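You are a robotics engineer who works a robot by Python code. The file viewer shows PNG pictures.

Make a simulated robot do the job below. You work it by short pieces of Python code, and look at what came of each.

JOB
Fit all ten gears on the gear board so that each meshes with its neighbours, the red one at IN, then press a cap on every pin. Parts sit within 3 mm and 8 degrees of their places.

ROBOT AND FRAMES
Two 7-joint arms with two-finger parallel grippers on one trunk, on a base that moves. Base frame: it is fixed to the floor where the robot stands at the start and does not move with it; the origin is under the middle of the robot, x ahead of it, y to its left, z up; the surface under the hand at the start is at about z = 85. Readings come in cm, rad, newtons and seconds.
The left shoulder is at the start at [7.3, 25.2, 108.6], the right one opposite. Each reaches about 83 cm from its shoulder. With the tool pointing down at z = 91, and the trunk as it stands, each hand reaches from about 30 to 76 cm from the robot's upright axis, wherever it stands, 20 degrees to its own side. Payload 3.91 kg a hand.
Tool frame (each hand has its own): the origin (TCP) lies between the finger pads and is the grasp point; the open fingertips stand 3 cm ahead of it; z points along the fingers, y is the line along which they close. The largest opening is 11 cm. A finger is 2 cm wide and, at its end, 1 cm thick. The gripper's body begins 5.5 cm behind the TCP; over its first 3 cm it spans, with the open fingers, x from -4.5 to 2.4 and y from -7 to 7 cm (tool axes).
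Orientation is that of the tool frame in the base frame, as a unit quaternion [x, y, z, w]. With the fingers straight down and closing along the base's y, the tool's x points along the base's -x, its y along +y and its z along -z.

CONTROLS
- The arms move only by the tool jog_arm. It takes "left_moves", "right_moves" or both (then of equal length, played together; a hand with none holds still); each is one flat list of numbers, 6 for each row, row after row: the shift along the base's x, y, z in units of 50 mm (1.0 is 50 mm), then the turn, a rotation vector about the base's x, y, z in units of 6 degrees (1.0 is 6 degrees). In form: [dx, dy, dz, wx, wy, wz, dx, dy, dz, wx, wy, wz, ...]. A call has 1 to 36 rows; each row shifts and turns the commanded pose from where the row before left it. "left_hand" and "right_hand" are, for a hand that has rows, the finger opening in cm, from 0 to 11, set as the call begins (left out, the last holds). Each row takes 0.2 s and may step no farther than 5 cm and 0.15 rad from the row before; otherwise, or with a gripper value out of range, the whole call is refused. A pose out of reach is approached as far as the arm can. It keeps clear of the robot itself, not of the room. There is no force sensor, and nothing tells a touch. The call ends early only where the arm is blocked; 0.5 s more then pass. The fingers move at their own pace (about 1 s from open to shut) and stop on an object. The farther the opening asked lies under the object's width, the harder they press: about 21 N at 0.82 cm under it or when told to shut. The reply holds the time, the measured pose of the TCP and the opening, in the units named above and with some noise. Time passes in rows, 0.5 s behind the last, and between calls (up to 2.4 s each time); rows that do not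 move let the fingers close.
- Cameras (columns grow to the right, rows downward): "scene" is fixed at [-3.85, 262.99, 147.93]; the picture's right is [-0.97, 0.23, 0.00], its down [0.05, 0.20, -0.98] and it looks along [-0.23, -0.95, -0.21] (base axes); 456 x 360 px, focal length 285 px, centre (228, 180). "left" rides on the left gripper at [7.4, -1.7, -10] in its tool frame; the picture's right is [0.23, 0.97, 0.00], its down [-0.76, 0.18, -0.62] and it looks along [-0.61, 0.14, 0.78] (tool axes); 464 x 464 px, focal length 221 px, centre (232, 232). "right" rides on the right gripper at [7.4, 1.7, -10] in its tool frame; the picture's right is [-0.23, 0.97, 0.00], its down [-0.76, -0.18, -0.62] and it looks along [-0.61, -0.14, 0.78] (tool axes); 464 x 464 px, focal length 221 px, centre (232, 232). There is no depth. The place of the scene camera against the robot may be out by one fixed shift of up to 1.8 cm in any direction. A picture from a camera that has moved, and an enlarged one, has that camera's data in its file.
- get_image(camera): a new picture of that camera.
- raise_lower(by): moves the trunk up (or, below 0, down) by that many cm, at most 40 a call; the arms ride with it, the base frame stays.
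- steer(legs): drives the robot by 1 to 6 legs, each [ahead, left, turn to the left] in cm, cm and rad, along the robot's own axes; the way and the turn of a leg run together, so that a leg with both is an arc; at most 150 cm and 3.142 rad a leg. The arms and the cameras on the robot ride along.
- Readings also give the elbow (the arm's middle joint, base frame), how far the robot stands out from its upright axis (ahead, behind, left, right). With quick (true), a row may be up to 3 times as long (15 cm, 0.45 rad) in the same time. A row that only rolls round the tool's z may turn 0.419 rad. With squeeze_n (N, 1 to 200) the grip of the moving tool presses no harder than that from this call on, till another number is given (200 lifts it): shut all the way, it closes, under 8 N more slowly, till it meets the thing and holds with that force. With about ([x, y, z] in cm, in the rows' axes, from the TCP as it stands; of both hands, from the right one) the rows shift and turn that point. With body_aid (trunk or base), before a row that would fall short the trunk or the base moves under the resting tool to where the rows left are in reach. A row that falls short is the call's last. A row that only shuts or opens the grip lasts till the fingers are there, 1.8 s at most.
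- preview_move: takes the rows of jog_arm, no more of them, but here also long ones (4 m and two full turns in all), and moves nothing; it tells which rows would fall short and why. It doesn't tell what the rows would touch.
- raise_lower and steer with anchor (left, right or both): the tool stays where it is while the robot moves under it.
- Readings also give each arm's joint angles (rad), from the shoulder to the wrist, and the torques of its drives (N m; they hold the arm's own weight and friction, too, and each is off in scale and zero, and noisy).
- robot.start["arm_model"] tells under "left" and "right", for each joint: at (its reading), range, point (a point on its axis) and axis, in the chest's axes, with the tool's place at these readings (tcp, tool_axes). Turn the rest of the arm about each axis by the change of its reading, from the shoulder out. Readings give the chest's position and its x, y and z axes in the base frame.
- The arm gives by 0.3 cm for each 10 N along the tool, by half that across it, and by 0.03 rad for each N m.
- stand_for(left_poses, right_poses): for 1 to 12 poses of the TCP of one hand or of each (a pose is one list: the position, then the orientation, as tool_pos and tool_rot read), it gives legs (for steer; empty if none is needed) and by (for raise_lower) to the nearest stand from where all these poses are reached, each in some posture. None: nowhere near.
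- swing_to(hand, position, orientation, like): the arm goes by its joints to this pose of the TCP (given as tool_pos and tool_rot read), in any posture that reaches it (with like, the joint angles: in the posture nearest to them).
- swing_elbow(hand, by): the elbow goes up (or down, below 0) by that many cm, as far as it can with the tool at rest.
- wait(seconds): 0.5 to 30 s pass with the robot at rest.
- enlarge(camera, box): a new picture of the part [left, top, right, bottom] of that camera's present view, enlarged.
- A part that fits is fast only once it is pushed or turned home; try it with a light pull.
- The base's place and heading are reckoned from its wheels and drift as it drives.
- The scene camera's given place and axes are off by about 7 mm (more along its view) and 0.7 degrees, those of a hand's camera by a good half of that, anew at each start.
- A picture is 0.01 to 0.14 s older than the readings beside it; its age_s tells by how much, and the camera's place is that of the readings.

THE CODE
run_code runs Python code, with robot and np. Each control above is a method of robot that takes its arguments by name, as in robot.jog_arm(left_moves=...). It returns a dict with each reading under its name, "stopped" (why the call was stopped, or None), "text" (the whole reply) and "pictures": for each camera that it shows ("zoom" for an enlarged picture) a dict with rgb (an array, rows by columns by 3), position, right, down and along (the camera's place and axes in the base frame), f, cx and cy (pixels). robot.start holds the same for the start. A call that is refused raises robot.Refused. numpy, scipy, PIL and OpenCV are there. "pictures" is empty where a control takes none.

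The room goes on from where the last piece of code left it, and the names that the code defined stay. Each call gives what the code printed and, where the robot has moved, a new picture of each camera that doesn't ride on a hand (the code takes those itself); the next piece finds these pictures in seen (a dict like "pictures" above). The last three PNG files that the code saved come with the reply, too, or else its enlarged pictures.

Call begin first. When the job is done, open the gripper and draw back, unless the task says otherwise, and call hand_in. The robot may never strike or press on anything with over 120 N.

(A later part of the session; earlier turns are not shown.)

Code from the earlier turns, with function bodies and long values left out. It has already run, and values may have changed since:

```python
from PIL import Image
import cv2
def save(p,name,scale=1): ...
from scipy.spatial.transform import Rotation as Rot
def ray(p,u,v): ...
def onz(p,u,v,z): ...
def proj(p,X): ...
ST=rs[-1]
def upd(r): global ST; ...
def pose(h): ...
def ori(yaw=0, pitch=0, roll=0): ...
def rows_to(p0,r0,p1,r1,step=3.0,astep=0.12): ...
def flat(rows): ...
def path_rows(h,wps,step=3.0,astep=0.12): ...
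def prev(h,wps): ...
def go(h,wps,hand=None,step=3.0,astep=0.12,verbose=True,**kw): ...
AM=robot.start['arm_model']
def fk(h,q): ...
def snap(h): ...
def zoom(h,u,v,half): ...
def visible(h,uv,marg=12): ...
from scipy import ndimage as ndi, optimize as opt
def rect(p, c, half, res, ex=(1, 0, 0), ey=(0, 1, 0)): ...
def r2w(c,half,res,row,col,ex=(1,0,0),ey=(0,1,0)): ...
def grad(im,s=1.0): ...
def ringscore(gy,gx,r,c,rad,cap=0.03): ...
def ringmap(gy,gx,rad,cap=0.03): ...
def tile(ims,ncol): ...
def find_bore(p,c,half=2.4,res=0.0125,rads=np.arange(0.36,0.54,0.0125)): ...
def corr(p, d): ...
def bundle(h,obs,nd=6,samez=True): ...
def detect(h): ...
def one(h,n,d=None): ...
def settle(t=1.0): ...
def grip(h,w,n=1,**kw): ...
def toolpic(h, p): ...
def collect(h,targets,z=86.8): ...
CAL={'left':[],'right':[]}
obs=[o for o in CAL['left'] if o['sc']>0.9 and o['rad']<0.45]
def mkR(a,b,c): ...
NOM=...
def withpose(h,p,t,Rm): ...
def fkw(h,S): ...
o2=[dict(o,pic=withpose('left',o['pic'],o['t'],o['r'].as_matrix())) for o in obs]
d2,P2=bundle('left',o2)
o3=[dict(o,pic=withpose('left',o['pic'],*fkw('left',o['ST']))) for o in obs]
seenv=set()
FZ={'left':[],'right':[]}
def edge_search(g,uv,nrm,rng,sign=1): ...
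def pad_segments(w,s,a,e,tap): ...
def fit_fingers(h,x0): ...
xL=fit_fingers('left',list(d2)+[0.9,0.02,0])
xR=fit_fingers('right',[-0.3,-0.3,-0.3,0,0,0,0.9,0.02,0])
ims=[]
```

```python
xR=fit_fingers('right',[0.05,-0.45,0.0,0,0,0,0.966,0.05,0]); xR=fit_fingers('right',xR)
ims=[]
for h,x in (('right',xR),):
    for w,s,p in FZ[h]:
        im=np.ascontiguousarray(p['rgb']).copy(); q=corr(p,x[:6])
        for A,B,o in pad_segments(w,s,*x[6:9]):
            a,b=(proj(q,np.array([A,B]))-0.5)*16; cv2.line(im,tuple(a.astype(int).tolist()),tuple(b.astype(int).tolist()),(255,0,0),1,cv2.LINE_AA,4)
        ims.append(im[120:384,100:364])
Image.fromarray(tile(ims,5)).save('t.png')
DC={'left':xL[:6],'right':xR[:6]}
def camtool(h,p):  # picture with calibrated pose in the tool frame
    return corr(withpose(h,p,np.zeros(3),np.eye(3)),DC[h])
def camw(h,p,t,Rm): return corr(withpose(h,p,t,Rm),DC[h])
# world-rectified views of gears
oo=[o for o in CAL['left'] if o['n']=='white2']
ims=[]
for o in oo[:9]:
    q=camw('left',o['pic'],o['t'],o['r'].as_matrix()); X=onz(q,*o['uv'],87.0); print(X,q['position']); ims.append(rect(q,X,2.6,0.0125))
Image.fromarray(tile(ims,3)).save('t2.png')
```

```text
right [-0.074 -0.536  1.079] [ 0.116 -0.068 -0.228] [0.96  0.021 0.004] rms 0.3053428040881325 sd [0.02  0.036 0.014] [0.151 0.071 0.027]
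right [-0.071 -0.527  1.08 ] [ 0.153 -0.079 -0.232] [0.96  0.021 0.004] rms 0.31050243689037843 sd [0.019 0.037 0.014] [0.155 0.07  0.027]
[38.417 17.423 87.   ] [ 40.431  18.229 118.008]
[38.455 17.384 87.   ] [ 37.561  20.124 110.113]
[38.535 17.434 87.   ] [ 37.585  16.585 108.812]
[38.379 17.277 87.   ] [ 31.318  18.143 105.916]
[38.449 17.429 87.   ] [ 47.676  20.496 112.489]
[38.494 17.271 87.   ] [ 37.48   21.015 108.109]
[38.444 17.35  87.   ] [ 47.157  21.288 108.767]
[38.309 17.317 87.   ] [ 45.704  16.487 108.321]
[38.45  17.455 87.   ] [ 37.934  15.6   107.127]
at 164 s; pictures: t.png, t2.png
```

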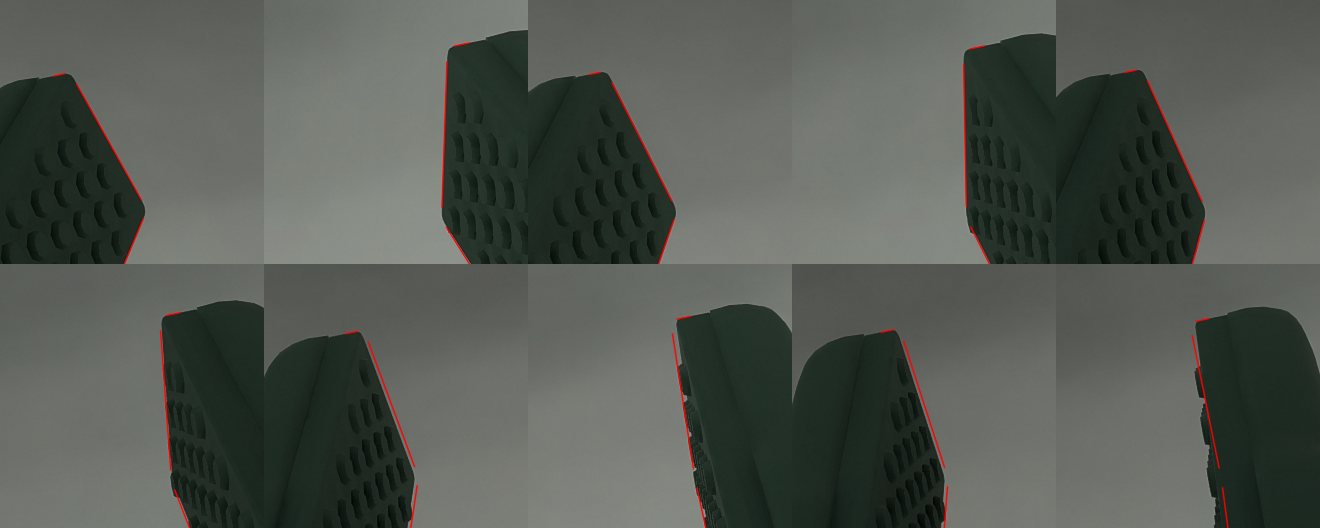

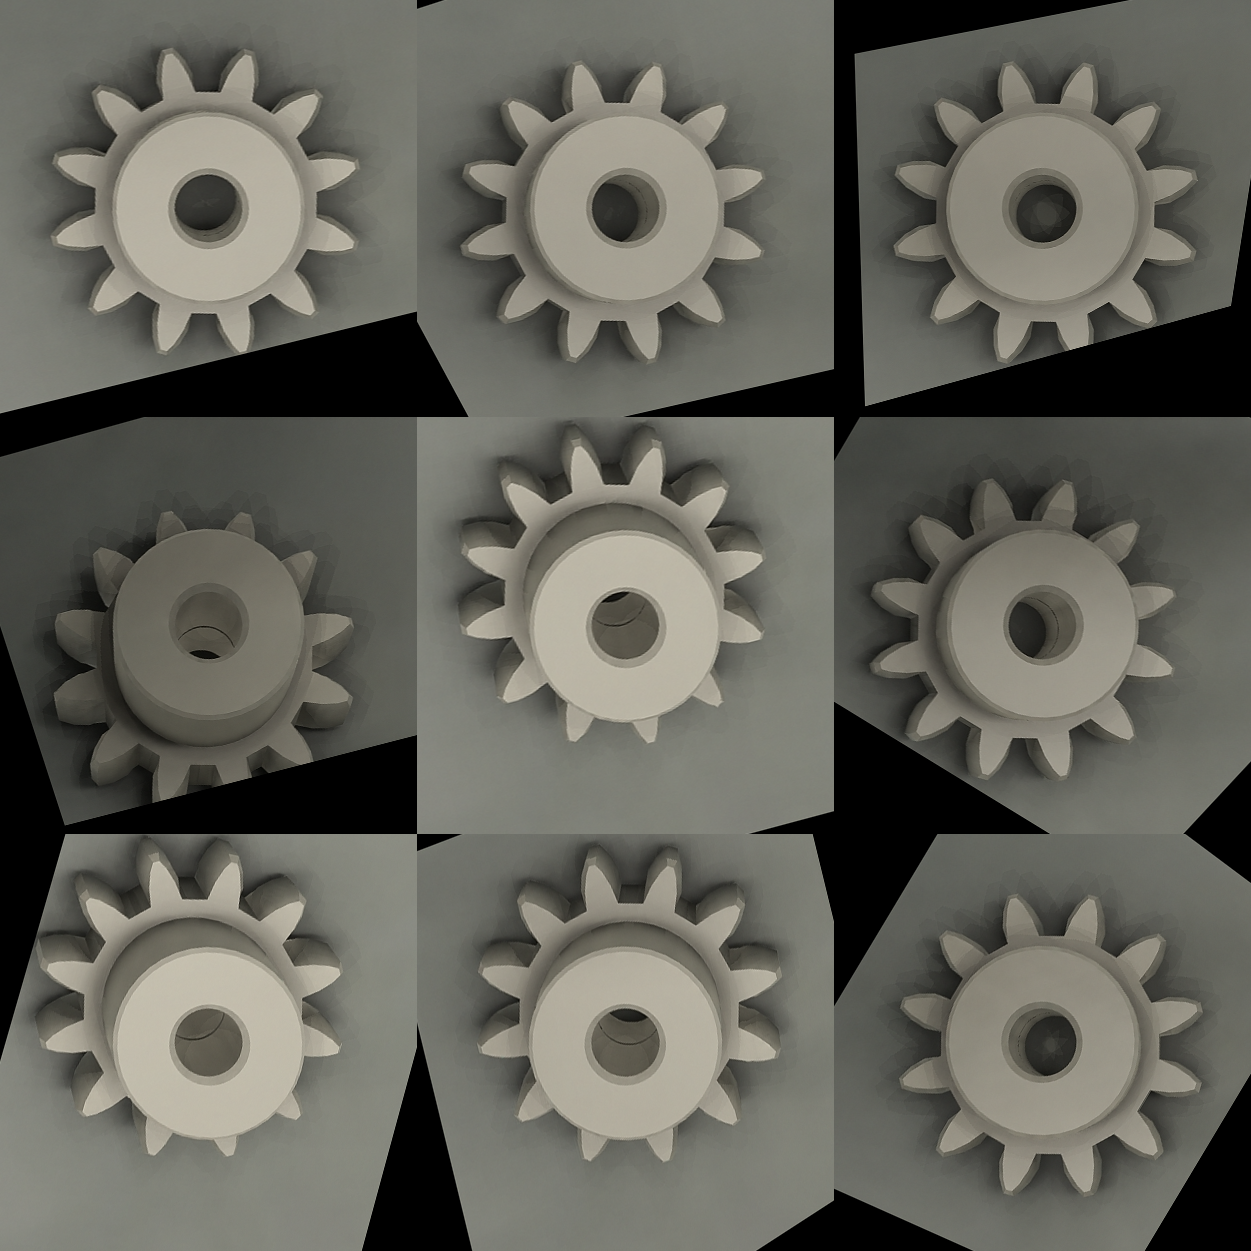

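```python
import inspect
def fit_fingers2(h,x0,e0):
    global pad_segments
    old=pad_segments
    pad_segments=lambda w,s,a,e,tap: old(w,s,a,e0,tap)
    try: return fit_fingers(h,x0)
    finally: pad_segments=old
xR=fit_fingers2('right',xR,0.059); DC['right']=xR[:6]
go('left',[((45,35,100),ori())])
go('right',[((38,-30,104),ori())])
sh=np.array([7.3,25.2])
for ang in (-45,-30,-15,0,20,45,70,90):
    s=''
    for rad in (20,25,30,35,45,55,58,61,64):
        xy=sh+rad*np.array([np.cos(np.radians(ang)),np.sin(np.radians(ang))])
        t=prev('left',[((*xy,96),ori(ang*0.5+10)),((*xy,89),None)])
        s+=' %d:%s'%(rad,'ok' if 'every row' in t else t.split('(row')[1][3:28])
    print(ang,s)
```

```text
right [-0.153 -0.503  0.972] [ 0.177  0.205 -0.173] [ 0.966  0.02  -0.001] rms 0.3945102342397561 sd [0.023 0.041 0.006] [0.173 0.085 0.032]
left at [ 45.    34.99 100.04] err [ 0.   -0.01  0.04] rot err [ 0.115 -0.115 -0.229] grip 2.2
right at [ 38.18 -29.99 103.91] err [ 0.18  0.01 -0.09] rot err [ 0.115 -0.115  0.   ] grip 2.2
-45  20: joint 4 at its end (1 is 25: the arm would meet the r 30: joint 2 at its end (1 is 35: joint 2 at its end (1 is 45: joint 2 at its end (1 is 55: joint 2 at its end (1 is 58: joint 2 at its end (1 is 61: joint 2 at its end (1 is 64: joint 2 at its end (1 is
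-30  20: joint 4 at its end (1 is 25: joint 2, 4 at its end (1 30:ok 35: joint 2 at its end (1 is 45: joint 2 at its end (1 is 55: joint 2 at its end (1 is 58: joint 2 at its end (1 is 61: joint 2 at its end (1 is 64: joint 2 at its end (1 is
-15  20: joint 4 at its end (1 is 25: joint 4 at its end (1 is 30:ok 35:ok 45:ok 55: joint 2 at its end (1 is 58: joint 2 at its end (1 is 61: joint 2 at its end (1 is 64: joint 2 at its end (1 is
0  20: joint 4 at its end (1 is 25: joint 4 at its end (1 is 30:ok 35:ok 45:ok 55:ok 58: joint 2 at its end (1 is 61: joint 2 at its end (1 is 64: joint 2 at its end (1 is
20  20: joint 4 at its end (1 is 25: joint 4 at its end (1 is 30:ok 35:ok 45:ok 55:ok 58:ok 61:ok 64: joint 2 at its end (1 is
45  20: joint 4 at its end (1 is 25: joint 4 at its end (1 is 30:ok 35:ok 45:ok 55:ok 58:ok 61:ok 64: joint 7 at its end (1 is
70  20: joint 4 at its end (1 is 25: joint 4 at its end (1 is 30:ok 35:ok 45:ok 55:ok 58:ok 61: joint 1, 7 at its end (1 64: joint 7 at its end (1 is
90  20: joint 4 at its end (1 is 25: joint 4, 6 at its end (1 30:ok 35:ok 45:ok 55: joint 7 at its end (1 is 58: joint 1, 7 at its end (1 61: joint 1, 7 at its end (1 64: joint 7 at its end (1 is
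at 167 s; pictures: scene
```

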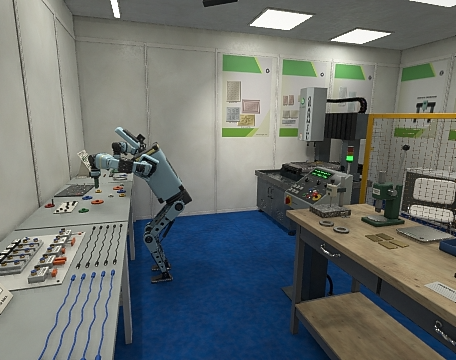

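```python
print(ST['left_joint angles'],ST['right_joint angles'],ST['left_elbow'],ST['right_elbow'])
def ik(h,pos,rot,q0,S=None,wq=0.02):
    S=S or ST; C=mkR(*S['chest axes']); c=np.array(S['chest position'])
    tp=C.T@(np.array(pos)-c); tR=C.T@rot.as_matrix(); rg=np.array(AM[h]['range'])
    def res(q):
        t,Rm,_,_=fk(h,q)
        lim=np.maximum(0,0.35-np.minimum(q-rg[:,0],rg[:,1]-q))
        return np.concatenate([(t-tp),Rot.from_matrix(Rm@tR.T).as_rotvec()*30,wq*(q-q0),0.5*lim])
    s=opt.least_squares(res,np.clip(q0,rg[:,0]+1e-3,rg[:,1]-1e-3),bounds=(rg[:,0],rg[:,1]))
    q=s.x; el=c+C@fk(h,q)[2][3]
    return q,np.linalg.norm(s.fun[:6]),np.minimum(q-rg[:,0],rg[:,1]-q).min(),el
qB=np.array([1.9,0.5,-1.0,1.5,0.8,1.5,-1.5])
for ang in (-35,-20,0,20,45,70):
    for rad in (30,45,55,60):
        xy=sh+rad*np.array([np.cos(np.radians(ang)),np.sin(np.radians(ang))])
        best=None
        for j5 in (-1.2,1.2):
          for j6 in (-1.5,1.5):
            q0=np.array([1.9,0.5,-1.0,1.5,j5,j6,0])
            r=ik('left',(*xy,91),ori(45),q0)
            if r[1]<0.1 and (best is None or r[2]>best[2]): best=r
        print(ang,rad,None if best is None else (best[0].round(2),round(best[2],2),best[3].round(0)))
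```

```text
[-0.525, 1.97, 1.251, 1.984, -1.33, 1.637, -2.354] [2.4, 1.178, -1.438, 2.217, -1.225, 1.82, -2.053] [20.77, 54.54, 115.78] [22.01, -54.6, 114.36]
-35 30 (array([ 2.03,  0.48, -1.48,  2.36,  1.57, -1.66,  2.65]), np.float64(0.16), array([ 38.,  38., 107.]))
-35 45 (array([ 2.47,  0.17, -1.96,  1.78, -1.26,  1.2 , -0.88]), np.float64(0.5), array([ 39.,  28., 120.]))
-35 55 (array([ 2.06, -0.01, -1.49,  1.27, -1.63,  1.64, -1.08]), np.float64(0.37), array([ 40.,  22., 108.]))
-35 60 (array([ 2.11, -0.17, -1.56,  0.91, -1.56,  1.58, -1.27]), np.float64(0.23), array([ 40.,  17., 110.]))
-20 30 (array([ 2.01,  0.75, -1.45,  2.36,  1.57, -1.66,  2.39]), np.float64(0.16), array([ 34.,  46., 107.]))
-20 45 (array([ 2.38,  0.45, -1.91,  1.78, -1.36,  1.32, -1.1 ]), np.float64(0.59), array([ 37.,  37., 117.]))
-20 55 (array([ 2.45,  0.16, -2.15,  1.27, -1.05,  1.22, -1.44]), np.float64(0.41), array([ 39.,  28., 119.]))
-20 60 (array([ 2.07,  0.09, -1.48,  0.91, -1.65,  1.62, -1.53]), np.float64(0.38), array([ 41.,  25., 109.]))
0 30 (array([ 1.96,  1.09, -1.39,  2.36,  1.57, -1.66,  2.05]), np.float64(0.16), array([ 25.,  53., 107.]))
0 45 (array([ 2.27,  0.83, -1.77,  1.78, -1.48,  1.47, -1.43]), np.float64(0.54), array([ 32.,  48., 113.]))
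0 55 (array([ 2.41,  0.54, -2.11,  1.27, -1.2 ,  1.31, -1.74]), np.float64(0.46), array([ 36.,  40., 117.]))
0 60 (array([ 2.06,  0.44, -1.45,  0.92, -1.67,  1.63, -1.88]), np.float64(0.37), array([ 39.,  37., 108.]))
20 30 (array([ 1.7 ,  1.43, -1.12,  2.36,  1.57, -1.65,  1.7 ]), np.float64(0.15), array([ 14.,  58., 108.]))
20 45 (array([ 2.08,  1.19, -1.53,  1.78, -1.57,  1.6 , -1.77]), np.float64(0.41), array([ 22.,  55., 109.]))
20 55 (array([ 2.35,  0.93, -1.96,  1.27, -1.37,  1.43, -2.06]), np.float64(0.57), array([ 29.,  50., 114.]))
20 60 (array([ 2.03,  0.78, -1.39,  0.92, -1.69,  1.64, -2.23]), np.float64(0.36), array([ 33.,  47., 108.]))
45 30 (array([ 1.8 ,  1.9 , -1.3 ,  2.36,  1.62, -1.49,  1.26]), np.float64(0.15), array([ -0.,  58., 112.]))
45 45 (array([ 1.66,  1.64, -1.13,  1.78, -1.54,  1.56, -2.21]), np.float64(0.45), array([  8.,  59., 110.]))
45 55 (array([ 2.03,  1.39, -1.46,  1.28, -1.59,  1.61, -2.47]), np.float64(0.4), array([ 16.,  57., 109.]))
45 60 (array([ 1.92,  1.21, -1.24,  0.92,  1.42, -1.66,  0.47]), np.float64(0.35), array([ 21.,  55., 108.]))
70 30 (array([ 2.14,  2.32, -1.56,  2.36,  1.58, -1.62,  0.83]), np.float64(0.15), array([-13.,  52., 109.]))
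70 45 (array([ 1.92,  2.07, -1.47,  1.78,  1.64, -1.5 ,  0.5 ]), np.float64(0.49), array([ -6.,  56., 112.]))
70 55 (array([ 1.87,  1.84, -1.41,  1.28,  1.65, -1.53,  0.23]), np.float64(0.48), array([  2.,  58., 111.]))
70 60 (array([ 1.78,  1.67, -1.29,  0.92,  1.62, -1.56,  0.04]), np.float64(0.45), array([  7.,  59., 110.]))
at 167 s; pictures: none, as the robot has not moved
```

```python
G={n:np.array([*xy,87.02]) for n,xy in dict(white1=(34.6,-24.6),orange1=(36.5,-11),blue1=(31.8,2.95),yellow1=(51.2,-0.3),white2=(38.42,17.36),yellow2=(29.45,17.2),blue2=(55.95,19.95),orange2=(45.72,33.9),green=(50.55,54.9),red=(76,38)).items()}
NT=dict(white=12,yellow=16,green=20,red=20,blue=24,orange=30)
def nt(n): return NT[n.rstrip('12')]
def wpose(h):
    t,r=pose(h); t2,R2=fkw(h,ST); return t,r.as_matrix()
def zoom_at(h,X,R,minhalf=39,W=None):
    # enlarged picture that covers a ball of radius R at world point X; returns raw picture
    t,Rm=W or wpose(h); base=dict(f=220.8,cx=232.0,cy=232.0); q=camw(h,base,t,Rm)
    pts=np.array(X)+np.array([[R*np.cos(a),R*np.sin(a),dz] for a in np.linspace(0,6.28,16) for dz in (-1.2,0.2)])
    uv=proj(q,pts); lo,hi=uv.min(0),uv.max(0); c=(lo+hi)/2; half=min(231,max(minhalf,(hi-lo).max()/2))
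    return zoom(h,c[0],c[1],np.ceil(half))
TOP={}
def topview(h,n,dx=7.4,z=99):
    X=G[n]; P=((X[0]+dx,X[1]+(1.7 if h=='left' else -1.7),z),ori())
    t=prev(h,[P])
    if 'every row' not in t: print(n,t); return
    go(h,[P],hand=11,verbose=False); settle(1.0)
    q=camw(h,zoom_at(h,X,nt(n)*0.15+1.0),*wpose(h))
    Xb,rad,sc,im,x=find_bore(q,X,half=1.6,rads=np.arange(0.40,0.445,0.0125)); print(n,Xb,rad,sc,q['position'])
    G[n]=Xb; TOP[n]=q
for n in ('green','orange2','blue2','white2','yellow2'): topview('left',n)
go('left',[((42,35,100),ori())])
for n in ('white1','orange1','blue1','yellow1'): topview('right',n)
ims=[]
for n,q in TOP.items():
    R_=nt(n)*0.15+0.6; X=G[n].copy(); X[2]=86.1; ims.append(rect(q,X,R_,R_/210))
Image.fromarray(tile(ims,3)).save('t.png')
```

```text
green left hand would fall short: row 2 (row 2: joint 7 at its end (1 is at the shoulder); short by 5.0 cm and 0.0 rad; another posture of the arm reaches the last pose; with body_aid the robot looks for a place from which the rows are in reach)
orange2 [45.823 34.004 87.02 ] 0.40225641162575876 0.996805999613739 [ 45.759  33.95  109.323]
blue2 left hand would fall short: row 2 (row 2: joint 2 at its end (1 is at the shoulder); short by 2.8 cm and 0.0 rad; another posture of the arm reaches the last pose; with body_aid the robot looks for a place from which the rows are in reach)
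white2 [38.418 17.328 87.02 ] 0.394942070928711 0.9999974047380521 [ 38.275  17.18  109.089]
yellow2 [29.555 17.296 87.02 ] 0.4109511546921978 0.9998505705875332 [ 29.347  17.2   109.   ]
left at [ 42.09  34.97 100.06] err [ 0.09 -0.03  0.06] rot err [-0.229  0.344  0.115] grip 10.98
white1 [ 34.756 -23.922  87.02 ] 0.4253014992743001 0.9999794895570971 [ 34.82  -24.69  108.118]
orange1 [ 36.545 -10.816  87.02 ] 0.41257988414581726 0.9996994376242154 [ 36.58  -11.16  107.848]
blue1 [31.974  3.092 87.02 ] 0.3811020790391017 0.9999310852532963 [ 32.094   2.739 107.781]
yellow1 [51.25  -0.067 87.02 ] 0.42062461984630456 0.9999825582839879 [ 51.439  -0.482 107.967]
at 185 s; pictures: scene, t.png
```

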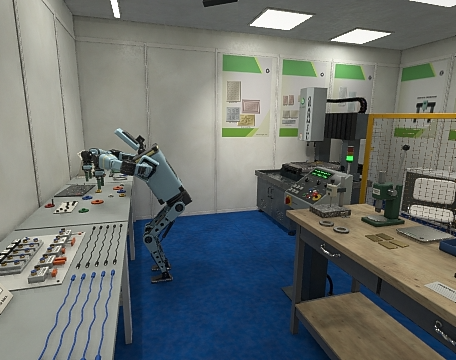

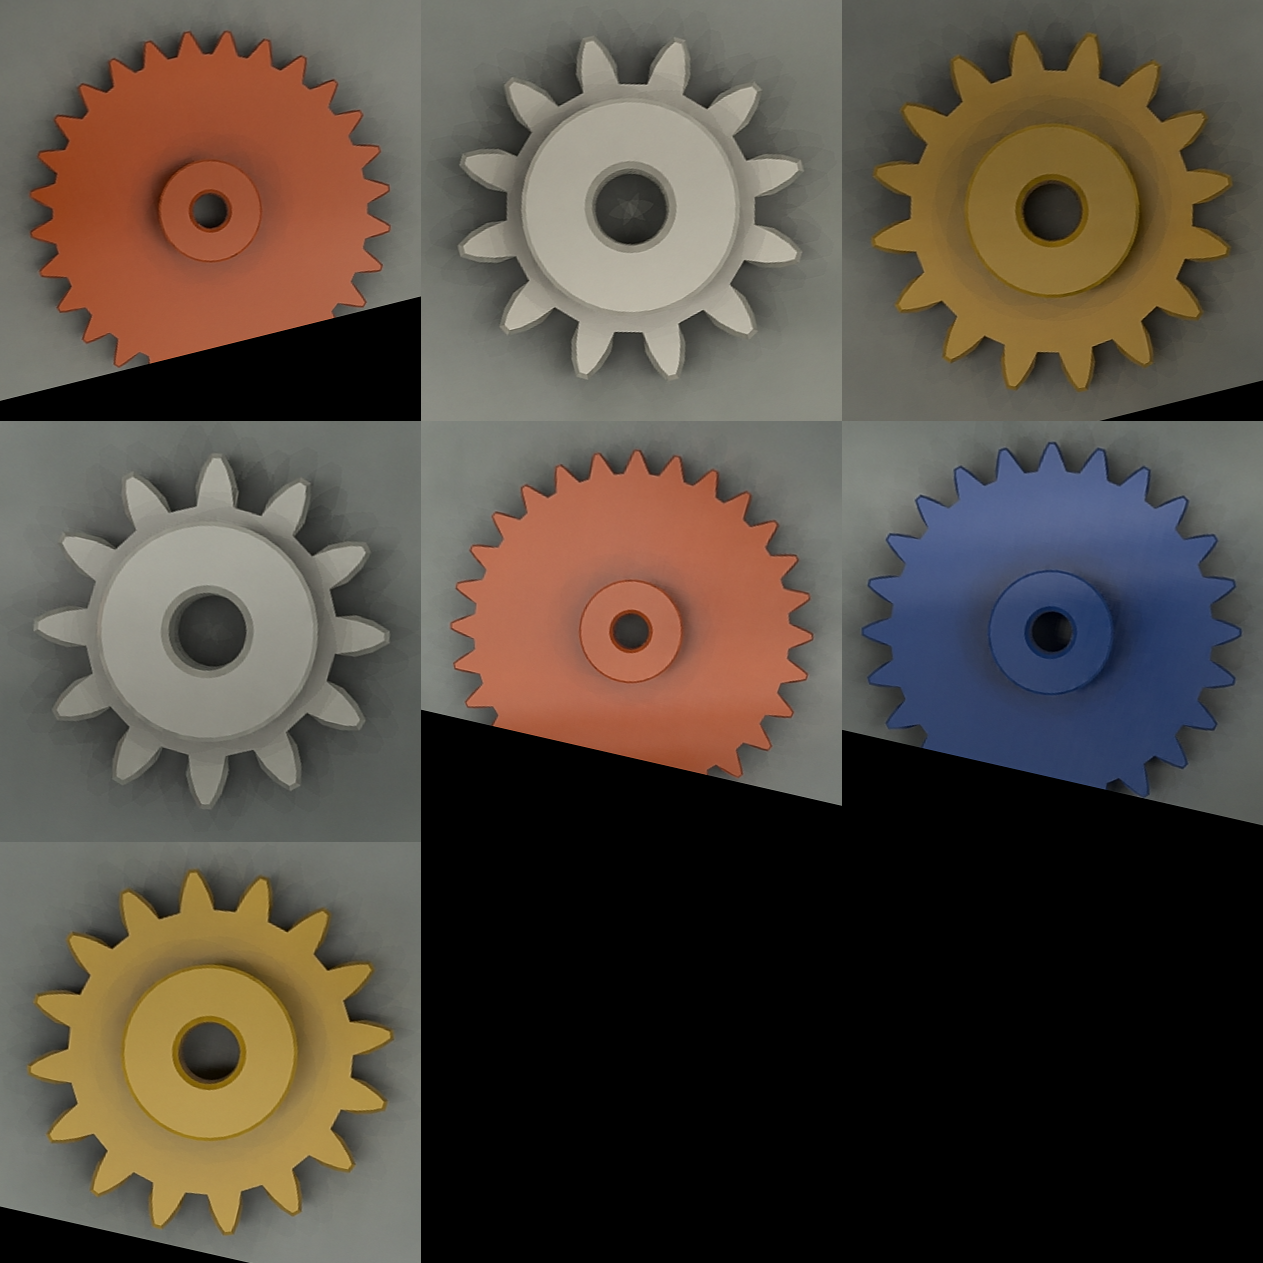

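```python
NT['orange']=28
def sample(p,X):
    uv=proj(p,X.reshape(-1,3))-0.5; im=p['rgb'].astype(float)
    out=np.stack([ndi.map_coordinates(im[...,c],[uv[:,1],uv[:,0]],order=1,cval=np.nan) for c in range(3)],-1)
    return out.reshape(X.shape[:-1]+(3,))
def polar(p,c,rs,th):
    X=np.array(c)+rs[:,None,None]*np.stack([np.cos(th),np.sin(th),0*th],-1)[None]; return sample(p,X)
ims=[]
for n,q in TOP.items():
    N=nt(n); rp=N*0.15; X=G[n].copy(); X[2]=86.1
    th=np.linspace(0,2*np.pi,1440,endpoint=False); I=polar(q,X,np.arange(rp-0.25,rp+0.05,0.02),th)
    f=(I.sum(-1) if n.startswith('white') else I.max(-1)-I.min(-1)).mean(0); ok=np.isfinite(f); f=np.where(ok,f-np.nanmean(f),0)
    F=np.fft.rfft(f); Nb=8+np.abs(F[8:40]).argmax(); ph=-np.angle(F[N])/N; print(n,'teeth',Nb,'phase',np.degrees(ph))
    u=np.arange(0.5,-0.6,-0.005); v=np.arange(-0.5,0.5,0.005); U,V=np.meshgrid(u+rp,v,indexing='ij'); acc=[]
    for k in range(N):
        a=ph+2*np.pi*k/N; P=X+np.stack([U*np.cos(a)-V*np.sin(a),U*np.sin(a)+V*np.cos(a),0*U],-1); acc.append(sample(q,P))
    A=np.nanmean(acc,0); A=cv2.resize(np.nan_to_num(A).astype(np.uint8),None,fx=2,fy=2)
    for j in range(0,440,40): A[j,::6]=(0,255,255)
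    for j in range(0,400,40): A[::6,j]=(0,255,255)
    A[200,::2]=(255,0,255); ims.append(A)
Image.fromarray(tile(ims,3)).save('t.png')
```

```text
orange2 teeth 28 phase -5.42156625015856
white2 teeth 12 phase 13.822283167568298
yellow2 teeth 16 phase 9.742453760973211
white1 teeth 12 phase -1.7300078587796759
orange1 teeth 28 phase -1.7903213202302737
blue1 teeth 24 phase -0.06834676173774219
yellow1 teeth 16 phase 5.537229630161785
at 185 s; pictures: t.png
```

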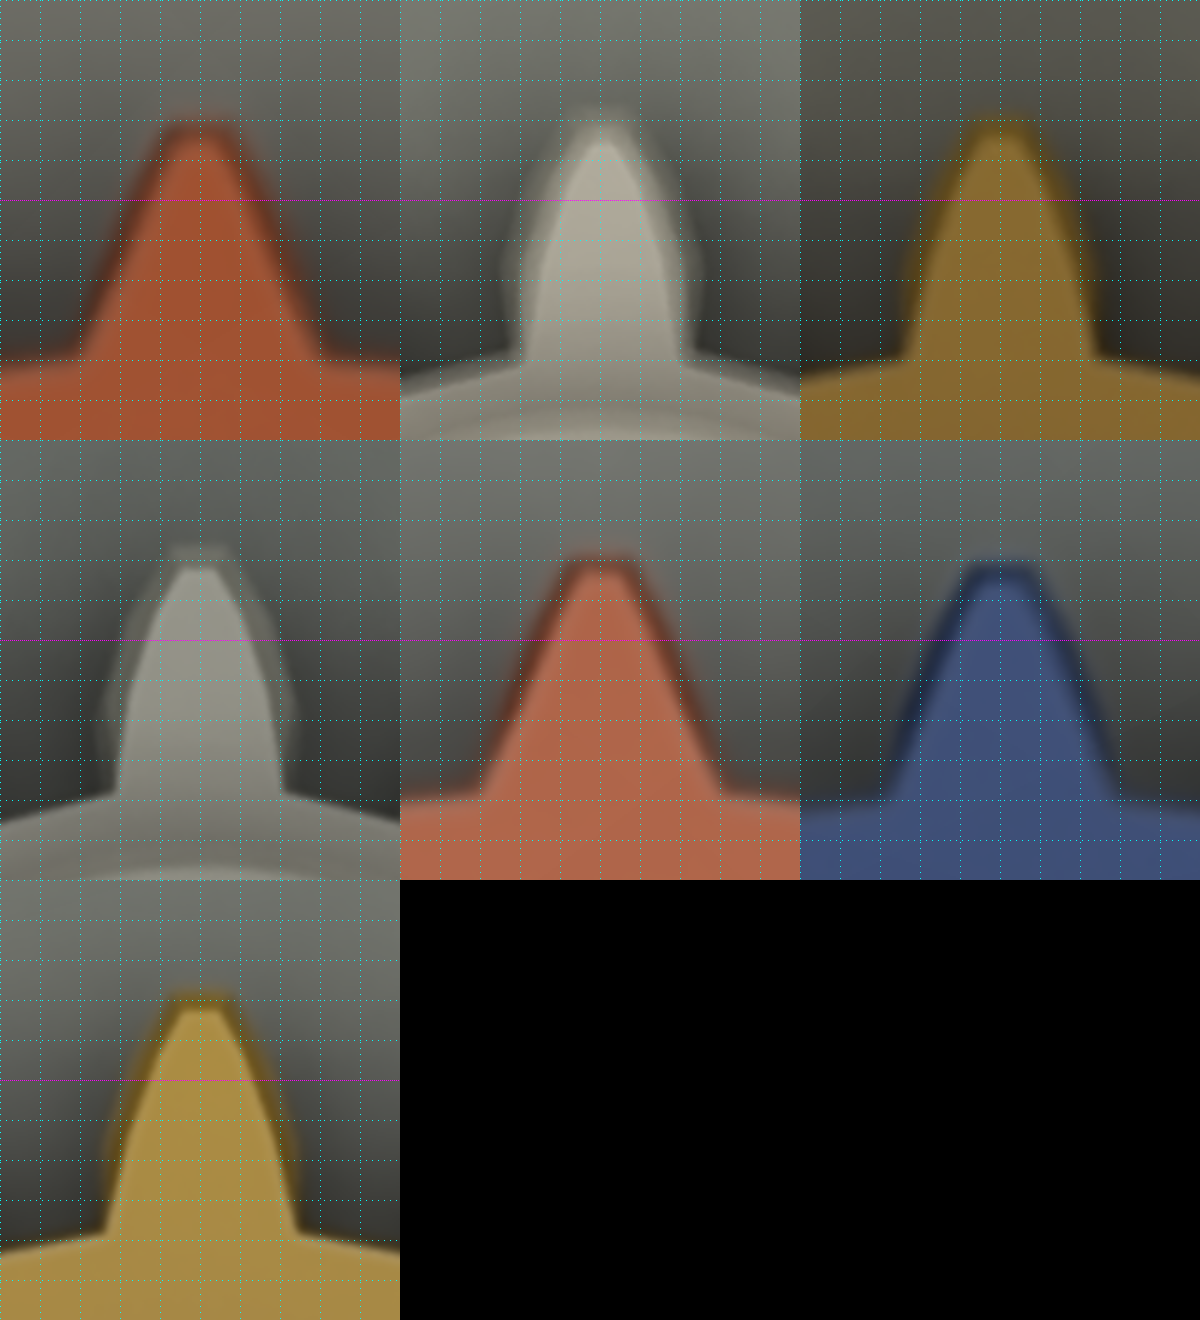

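```python
HUBH=1.0
def gear_model(N,hubh=None):
    hubh=hubh or HUBH
    rp=N*0.15; vr={12:0.205,16:0.24,20:0.262,24:0.28,28:0.30}[N]; vm={12:0.175,16:0.185,20:0.19,24:0.19,28:0.193}[N]
    P=[];Nn=[];K=[]
    pts=[(0.17,0.045),(0,0.125),(-0.15,vm),(-0.385,vr)]
    loc=[((rp+0.17,0),(1,0))]
    for (a,b),ts in zip(zip(pts[:-1],pts[1:]),([0.5],[0.5],[0.3,0.65])):
        for t in ts:
            u=a[0]+(b[0]-a[0])*t; v=a[1]+(b[1]-a[1])*t; n=np.array([b[1]-a[1],a[0]-b[0]]); n/=np.linalg.norm(n)
            loc+=[((rp+u,v),(n[0],n[1])),((rp+u,-v),(n[0],-n[1]))]
    g=np.pi/N; loc.append((((rp-0.375)*np.cos(g),(rp-0.375)*np.sin(g)),(np.cos(g),np.sin(g))))
    for k in range(N):
        c,s=np.cos(2*np.pi*k/N),np.sin(2*np.pi*k/N)
        for (x,y),(nx,ny) in loc: P.append((c*x-s*y,s*x+c*y,0)); Nn.append((c*nx-s*ny,s*nx+c*ny,0)); K.append(0)
    for kind,r,z,n in ((1,1.15,hubh,48),(2,0.50,hubh,32),(3,0.42,hubh-0.08,32),(4,1.2,0,48)):
        for a in np.linspace(0,2*np.pi,n,endpoint=False): P.append((r*np.cos(a),r*np.sin(a),z)); Nn.append((np.cos(a),np.sin(a),0)); K.append(kind)
    return np.array(P),np.array(Nn),np.array(K)
def hit_box(o,X,lo,hi):
    d=X-o; d=np.where(np.abs(d)<1e-9,1e-9,d); t1=(np.array(lo)-o)/d; t2=(np.array(hi)-o)/d
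    tn=np.minimum(t1,t2).max(1); tf=np.maximum(t1,t2).min(1); return (tn<tf)&(tn<1)&(tf>0)
def hit_cyl(o,X,c,r,z0,z1):
    # vertical cylinder between camera o and points X
    d=X-o; ta=np.clip((z1-o[2])/d[:,2],0,1); tb=np.clip((z0-o[2])/d[:,2],0,1); lo,hi=np.minimum(ta,tb),np.maximum(ta,tb)
    e=o[:2]-np.array(c[:2]); t=np.clip(-(d[:,:2]@e)/((d[:,:2]**2).sum(1)+1e-12),lo,hi)
    return (np.linalg.norm(e+t[:,None]*d[:,:2],axis=1)<r)&(hi>lo+1e-6)
def hand_occ(q,X):
    if 'W' not in q: return np.zeros(len(X),bool)
    t,Rm=q['W']; w=q['w']; o=Rm.T@(q['position']-t); Y=(X-t)@Rm; occ=hit_box(o,Y,(-4.6,-7.2,-9),(2.55,7.2,-5.3))
    for s in (-1,1):
        for x,th,z0,z1 in ((1.08,1.12,-6,3.02),(1.2,1.75,-6,0.9),(1.3,2.3,-6,-1.5)):
            ys=sorted([s*(w/2-0.03),s*(w/2+th)]); occ|=hit_box(o,Y,(-x,ys[0],z0),(x,ys[1],z1))
    for c in q.get('occ',[]): occ|=hit_cyl(q['position'],X,*c)
    return occ
def logim(q):
    if '_l' not in q: q['_l']=np.log(q['rgb'].astype(np.float32)+12)
    return q['_l']
def profiles(q,X,Nw,s):
    Y=X[:,None,:]+s[None,:,None]*Nw[:,None,:]; uv=proj(q,Y.reshape(-1,3))-0.5; L_=logim(q)
    v=np.stack([ndi.map_coordinates(L_[...,c],[uv[:,1],uv[:,0]],order=1,mode='nearest') for c in range(3)],-1)
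    return v.reshape(len(X),len(s),3)
def inpic(q,X,m=4):
    uv=proj(q,X); return (uv.min(1)>m)&(uv.max(1)<464-m)&((X-q['position'])@q['along']>1)
def edges(q,X,Nw,rng,thr=0.04):
    px=np.linalg.norm(X.mean(0)-q['position'])/q['f']; ds=min(px/2,rng/6); s=np.arange(-rng-4*ds,rng+4.01*ds,ds)
    v=profiles(q,X,Nw,s); sg=max(px*0.7/ds,1); g=np.linalg.norm(ndi.gaussian_filter1d(v,sg,axis=1,order=1,mode='nearest'),axis=2)*sg*2.5
    pk=np.zeros_like(g,bool); pk[:,1:-1]=(g[:,1:-1]>=g[:,:-2])&(g[:,1:-1]>g[:,2:])
    sc=np.where(pk&(g>thr),np.minimum(g,0.35)*np.exp(-(s/rng)**2*1.5),0); i=sc.argmax(1); k=np.arange(len(i)); ok=sc[k,i]>0
    i=np.clip(i,1,len(s)-2); a,b,c=g[k,i-1],g[k,i],g[k,i+1]; off=np.clip(0.5*(a-c)/(a-2*b+c-1e-9),-1,1)
    return s[i]+off*ds,ok
def gpose(x): return Rot.from_rotvec([x[4],x[5],0]).as_matrix()@Rot.from_rotvec([0,0,x[3]]).as_matrix()
def gear_vis(q,x,P,Nn,K,pin=False):
    Rm=gpose(x); X=x[:3]+P@Rm.T; o=Rm.T@(q['position']-x[:3]); vis=inpic(q,X)&~hand_occ(q,X)
    vis&=~((K==0)&hit_cyl(o,P,(0,0),1.3,0.02,HUBH+0.05)); vis&=~((K==4)&(((o-P)*Nn).sum(1)<0.15*np.linalg.norm(o)))
    if pin: vis&=(K!=2)&(K!=3)&~hit_cyl(o,P,(0,0),0.5,HUBH,HUBH+1.6)
    return X,Nn@Rm.T,vis
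def phase_search(q,N,x,pin=False):
    P,Nn,K=gear_model(N); best=[]
    phs=np.linspace(0,2*np.pi/N,30,endpoint=False)
    for ph in phs:
        y=x.copy(); y[3]=ph; X,Nw,vis=gear_vis(q,y,P,Nn,K,pin); vis&=K==0
        if vis.sum()<10: best.append(0); continue
        v=profiles(q,X[vis],Nw[vis],np.array([-0.05,0.06])); best.append(np.minimum(np.linalg.norm(v[:,0]-v[:,1],axis=1),0.4).mean())
    b=np.array(best); return phs[ndi.gaussian_filter1d(b,1,mode='wrap').argmax()],b
def fit_gear(qs,N,x0,free=(0,1,2,3),rngs=(0.12,0.07,0.04,0.03),search=True,pin=False,prior=None):
    if isinstance(qs,dict): qs=[qs]
    x=np.zeros(6); x[:len(x0)]=x0; P,Nn,K=gear_model(N); free=list(free); xi=x.copy()
    if search: x[3]=phase_search(qs[0],N,x,pin)[0]
    for rng in rngs:
        D=[]
        for q in qs:
            X,Nw,vis=gear_vis(q,x,P,Nn,K,pin); idx=np.where(vis)[0]
            if len(idx)<5: continue
            s,ok=edges(q,X[idx],Nw[idx],rng); idx=idx[ok]; E=X[idx]+s[ok,None]*Nw[idx]
            T=np.cross(Nw[idx],gpose(x)[:,2]); n=np.cross(E-q['position'],T); n/=np.linalg.norm(n,axis=1)[:,None]
            D.append((idx,E,n,len(ok)))
        def res(y):
            z=x.copy(); z[free]=y; X=z[:3]+P@gpose(z).T
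            r=[((X[i]-E)*n).sum(1) for i,E,n,_ in D]+[np.array([(z[2]-xi[2])*0.03,z[4]*0.3,z[5]*0.3])]
            return np.concatenate(r)
        S=opt.least_squares(res,x[free],loss='cauchy',f_scale=0.012); x[free]=S.x
    inl=(np.abs(S.fun)<0.02).sum()/sum(d[3] for d in D)
    return x,dict(inl=round(inl,2),n=len(S.fun),med=round(np.median(np.abs(S.fun)),4))
def draw_pts(q,X,im=None,col=(255,0,255),sc=2):
    if im is None: im=cv2.resize(np.ascontiguousarray(q['rgb']).astype(np.uint8),None,fx=sc,fy=sc,interpolation=cv2.INTER_CUBIC)
    for u,v in proj(q,X)*sc-0.5:
        if abs(u)<3000 and abs(v)<3000: cv2.circle(im,(int(u*16),int(v*16)),20,col,-1,cv2.LINE_AA,4)
    return im
def draw_gear(q,N,x,im=None,pin=False,col=(0,255,255),sc=2):
    X,Nw,vis=gear_vis(q,x,*gear_model(N),pin); return draw_pts(q,X[vis],im,col,sc)
for hh in (0.9,1.0,1.1):
  HUBH=hh; print('hub',hh)
  for o in [o for o in CAL['left'] if o['n'] in('white2','blue2')][:10]:
    q=camw('left',o['pic'],o['t'],o['r'].as_matrix()); X=onz(q,*o['uv'],87.02); X[2]=87.1-hh
    x,inf=fit_gear(q,nt(o['n']),X); print(o['n'],x[:3],np.degrees(x[3]).round(1),inf)
HUBH=1.0
Image.fromarray(draw_gear(q,nt(o['n']),fit_gear(q,nt(o['n']),X)[0])).save('t.png')
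```

```text
hub 0.9
white2 [38.43  17.43  86.233] 14.0 {'inl': np.float64(1.01), 'n': 234, 'med': np.float64(0.0065)}
blue2 [55.952 20.077 86.133] 11.0 {'inl': np.float64(0.56), 'n': 295, 'med': np.float64(0.0092)}
blue2 [55.953 20.041 86.158] 10.0 {'inl': np.float64(0.71), 'n': 215, 'med': np.float64(0.0054)}
blue2 [56.112 19.946 86.16 ] 10.7 {'inl': np.float64(0.67), 'n': 229, 'med': np.float64(0.0049)}
blue2 [55.919 20.083 86.314] 10.8 {'inl': np.float64(0.66), 'n': 231, 'med': np.float64(0.0067)}
white2 [38.455 17.384 86.154] 14.0 {'inl': np.float64(0.81), 'n': 231, 'med': np.float64(0.0066)}
blue2 [56.007 20.008 86.059] 12.4 {'inl': np.float64(0.58), 'n': 272, 'med': np.float64(0.0077)}
white2 [38.527 17.433 86.144] 14.0 {'inl': np.float64(1.0), 'n': 232, 'med': np.float64(0.0056)}
blue2 [55.999 20.067 86.215] 12.5 {'inl': np.float64(0.54), 'n': 267, 'med': np.float64(0.0074)}
white2 [38.292 17.284 86.42 ] 11.0 {'inl': np.float64(0.75), 'n': 209, 'med': np.float64(0.0088)}
hub 1.0
white2 [38.43  17.43  86.178] 14.0 {'inl': np.float64(1.01), 'n': 234, 'med': np.float64(0.0047)}
blue2 [55.843 20.068 86.059] 8.5 {'inl': np.float64(0.8), 'n': 355, 'med': np.float64(0.007)}
blue2 [55.955 20.042 86.039] 9.2 {'inl': np.float64(0.8), 'n': 229, 'med': np.float64(0.0073)}
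blue2 [56.121 19.935 86.033] 10.0 {'inl': np.float64(0.76), 'n': 243, 'med': np.float64(0.0041)}
blue2 [55.908 20.076 86.231] 9.7 {'inl': np.float64(0.67), 'n': 244, 'med': np.float64(0.0087)}
white2 [38.455 17.386 86.061] 14.2 {'inl': np.float64(0.92), 'n': 231, 'med': np.float64(0.007)}
blue2 [55.892 20.009 86.101] 10.8 {'inl': np.float64(0.58), 'n': 288, 'med': np.float64(0.0092)}
white2 [38.527 17.433 86.088] 14.0 {'inl': np.float64(0.99), 'n': 232, 'med': np.float64(0.0042)}
blue2 [56.008 20.069 86.102] 10.7 {'inl': np.float64(0.54), 'n': 279, 'med': np.float64(0.0089)}
white2 [38.152 17.305 86.647] 14.0 {'inl': np.float64(0.72), 'n': 211, 'med': np.float64(0.0103)}
hub 1.1
white2 [38.43  17.43  86.131] 14.0 {'inl': np.float64(1.01), 'n': 233, 'med': np.float64(0.004)}
blue2 [55.839 20.068 86.067] 8.5 {'inl': np.float64(0.82), 'n': 372, 'med': np.float64(0.0074)}
blue2 [55.932 20.03  86.011] 8.7 {'inl': np.float64(0.91), 'n': 237, 'med': np.float64(0.0081)}
blue2 [56.088 19.979 86.027] 9.1 {'inl': np.float64(0.86), 'n': 266, 'med': np.float64(0.0082)}
blue2 [55.943 20.082 86.042] 8.9 {'inl': np.float64(0.79), 'n': 274, 'med': np.float64(0.0094)}
white2 [38.453 17.391 85.997] 14.0 {'inl': np.float64(1.01), 'n': 231, 'med': np.float64(0.0058)}
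blue2 [55.867 20.014 85.934] 8.5 {'inl': np.float64(0.83), 'n': 369, 'med': np.float64(0.0074)}
white2 [38.526 17.432 86.041] 14.0 {'inl': np.float64(0.99), 'n': 230, 'med': np.float64(0.0038)}
blue2 [55.967 20.072 85.951] 8.4 {'inl': np.float64(0.76), 'n': 353, 'med': np.float64(0.0087)}
white2 [38.291 17.284 86.211] 14.2 {'inl': np.float64(0.76), 'n': 213, 'med': np.float64(0.0084)}
at 185 s; pictures: t.png
```

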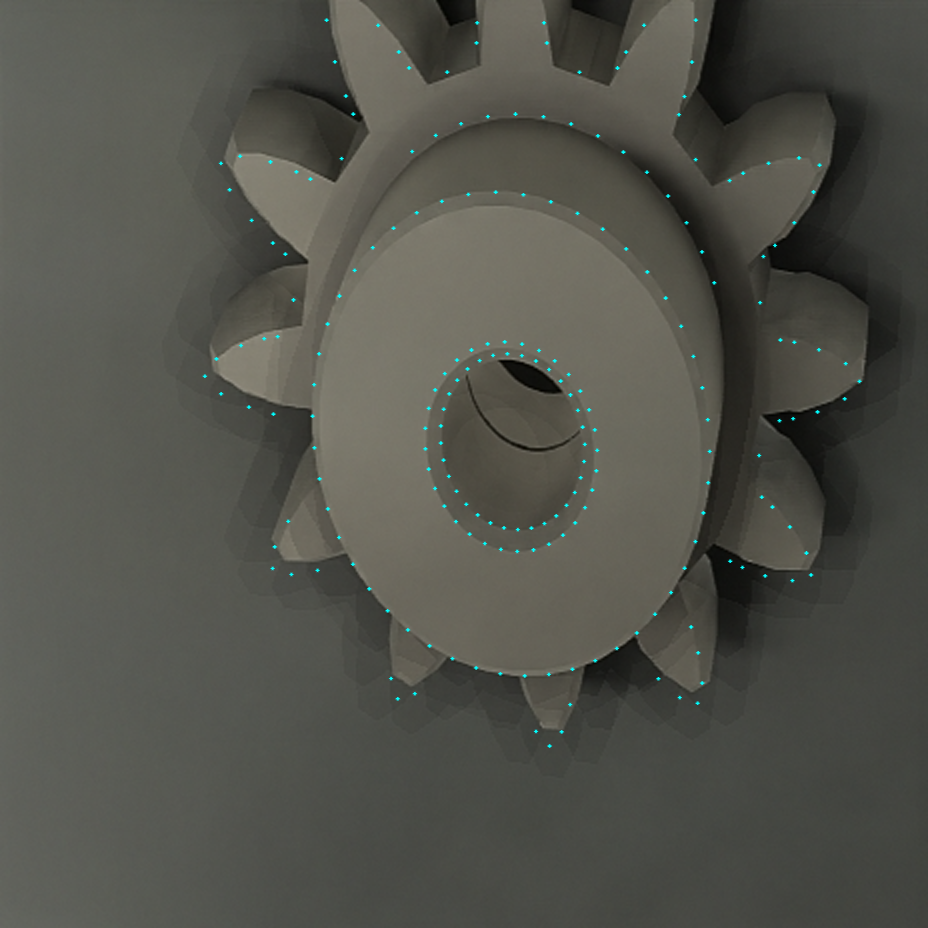

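```python
for hh in (1.15,1.2,1.25,1.3):
  HUBH=hh; out=[]
  for o in [o for o in CAL['left'] if o['n'] in('white2','blue2','yellow1')]:
    q=camw('left',o['pic'],o['t'],o['r'].as_matrix()); X=onz(q,*o['uv'],87.02); X[2]=87.1-hh
    x,inf=fit_gear(q,nt(o['n']),X); out.append((inf['inl'],inf['med'],x[2]))
    if hh==1.2: print(o['n'],x[:3],np.degrees(x[3]).round(1),inf)
  print('hub',hh,np.mean(out,0)*[1,100,1],np.std(out,0)[2])
HUBH=1.2
ims=[]
for o in [CAL['left'][i] for i in (3,11,12,16)]:
    q=camw('left',o['pic'],o['t'],o['r'].as_matrix()); X=onz(q,*o['uv'],87.02); X[2]=85.9
    ims.append(draw_gear(q,nt(o['n']),fit_gear(q,nt(o['n']),X)[0],sc=1.5))
Image.fromarray(tile(ims,2)).save('t.png')
```

```text
hub 1.15 [ 0.941  0.59  86.039] 0.09547410693469771
yellow1 [51.255 -0.03  85.951] 5.5 {'inl': np.float64(0.97), 'n': 286, 'med': np.float64(0.0048)}
white2 [38.431 17.431 86.09 ] 14.0 {'inl': np.float64(1.01), 'n': 232, 'med': np.float64(0.0043)}
blue2 [55.853 20.068 86.034] 8.5 {'inl': np.float64(0.97), 'n': 372, 'med': np.float64(0.0052)}
blue2 [55.92  20.024 85.997] 8.6 {'inl': np.float64(0.98), 'n': 238, 'med': np.float64(0.0043)}
blue2 [56.094 19.978 85.94 ] 8.6 {'inl': np.float64(0.97), 'n': 267, 'med': np.float64(0.0043)}
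blue2 [55.945 20.091 85.965] 8.5 {'inl': np.float64(0.96), 'n': 274, 'med': np.float64(0.0046)}
white2 [38.453 17.392 85.952] 14.0 {'inl': np.float64(1.0), 'n': 228, 'med': np.float64(0.0047)}
blue2 [55.879 20.013 85.916] 8.5 {'inl': np.float64(0.97), 'n': 374, 'med': np.float64(0.0057)}
white2 [38.526 17.432 86.   ] 14.0 {'inl': np.float64(0.97), 'n': 229, 'med': np.float64(0.0044)}
blue2 [55.971 20.068 85.946] 8.4 {'inl': np.float64(0.92), 'n': 361, 'med': np.float64(0.0066)}
yellow1 [51.304 -0.155 85.777] 5.7 {'inl': np.float64(0.98), 'n': 262, 'med': np.float64(0.0057)}
white2 [38.351 17.28  85.973] 14.2 {'inl': np.float64(0.93), 'n': 213, 'med': np.float64(0.006)}
blue2 [55.791 19.987 85.883] 8.7 {'inl': np.float64(0.97), 'n': 375, 'med': np.float64(0.0061)}
white2 [38.503 17.451 86.044] 14.0 {'inl': np.float64(0.98), 'n': 224, 'med': np.float64(0.0057)}
blue2 [55.908 20.058 85.977] 8.4 {'inl': np.float64(0.86), 'n': 332, 'med': np.float64(0.0048)}
white2 [38.49  17.293 85.986] 14.0 {'inl': np.float64(0.98), 'n': 222, 'med': np.float64(0.0044)}
white2 [38.502 17.375 86.038] 14.1 {'inl': np.float64(1.0), 'n': 221, 'med': np.float64(0.0047)}
white2 [38.396 17.306 86.147] 14.1 {'inl': np.float64(1.0), 'n': 223, 'med': np.float64(0.0048)}
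blue2 [55.85  20.002 85.963] 8.8 {'inl': np.float64(1.0), 'n': 214, 'med': np.float64(0.0033)}
white2 [38.444 17.439 86.079] 14.2 {'inl': np.float64(1.0), 'n': 231, 'med': np.float64(0.004)}
white2 [38.373 17.408 86.287] 14.0 {'inl': np.float64(0.96), 'n': 221, 'med': np.float64(0.0068)}
hub 1.2 [ 0.97   0.501 85.997] 0.09955449454971409
hub 1.25 [ 0.92   0.65  85.964] 0.1321199426116359
hub 1.3 [ 0.839  0.827 85.953] 0.13612353104507138
at 185 s; pictures: t.png
```

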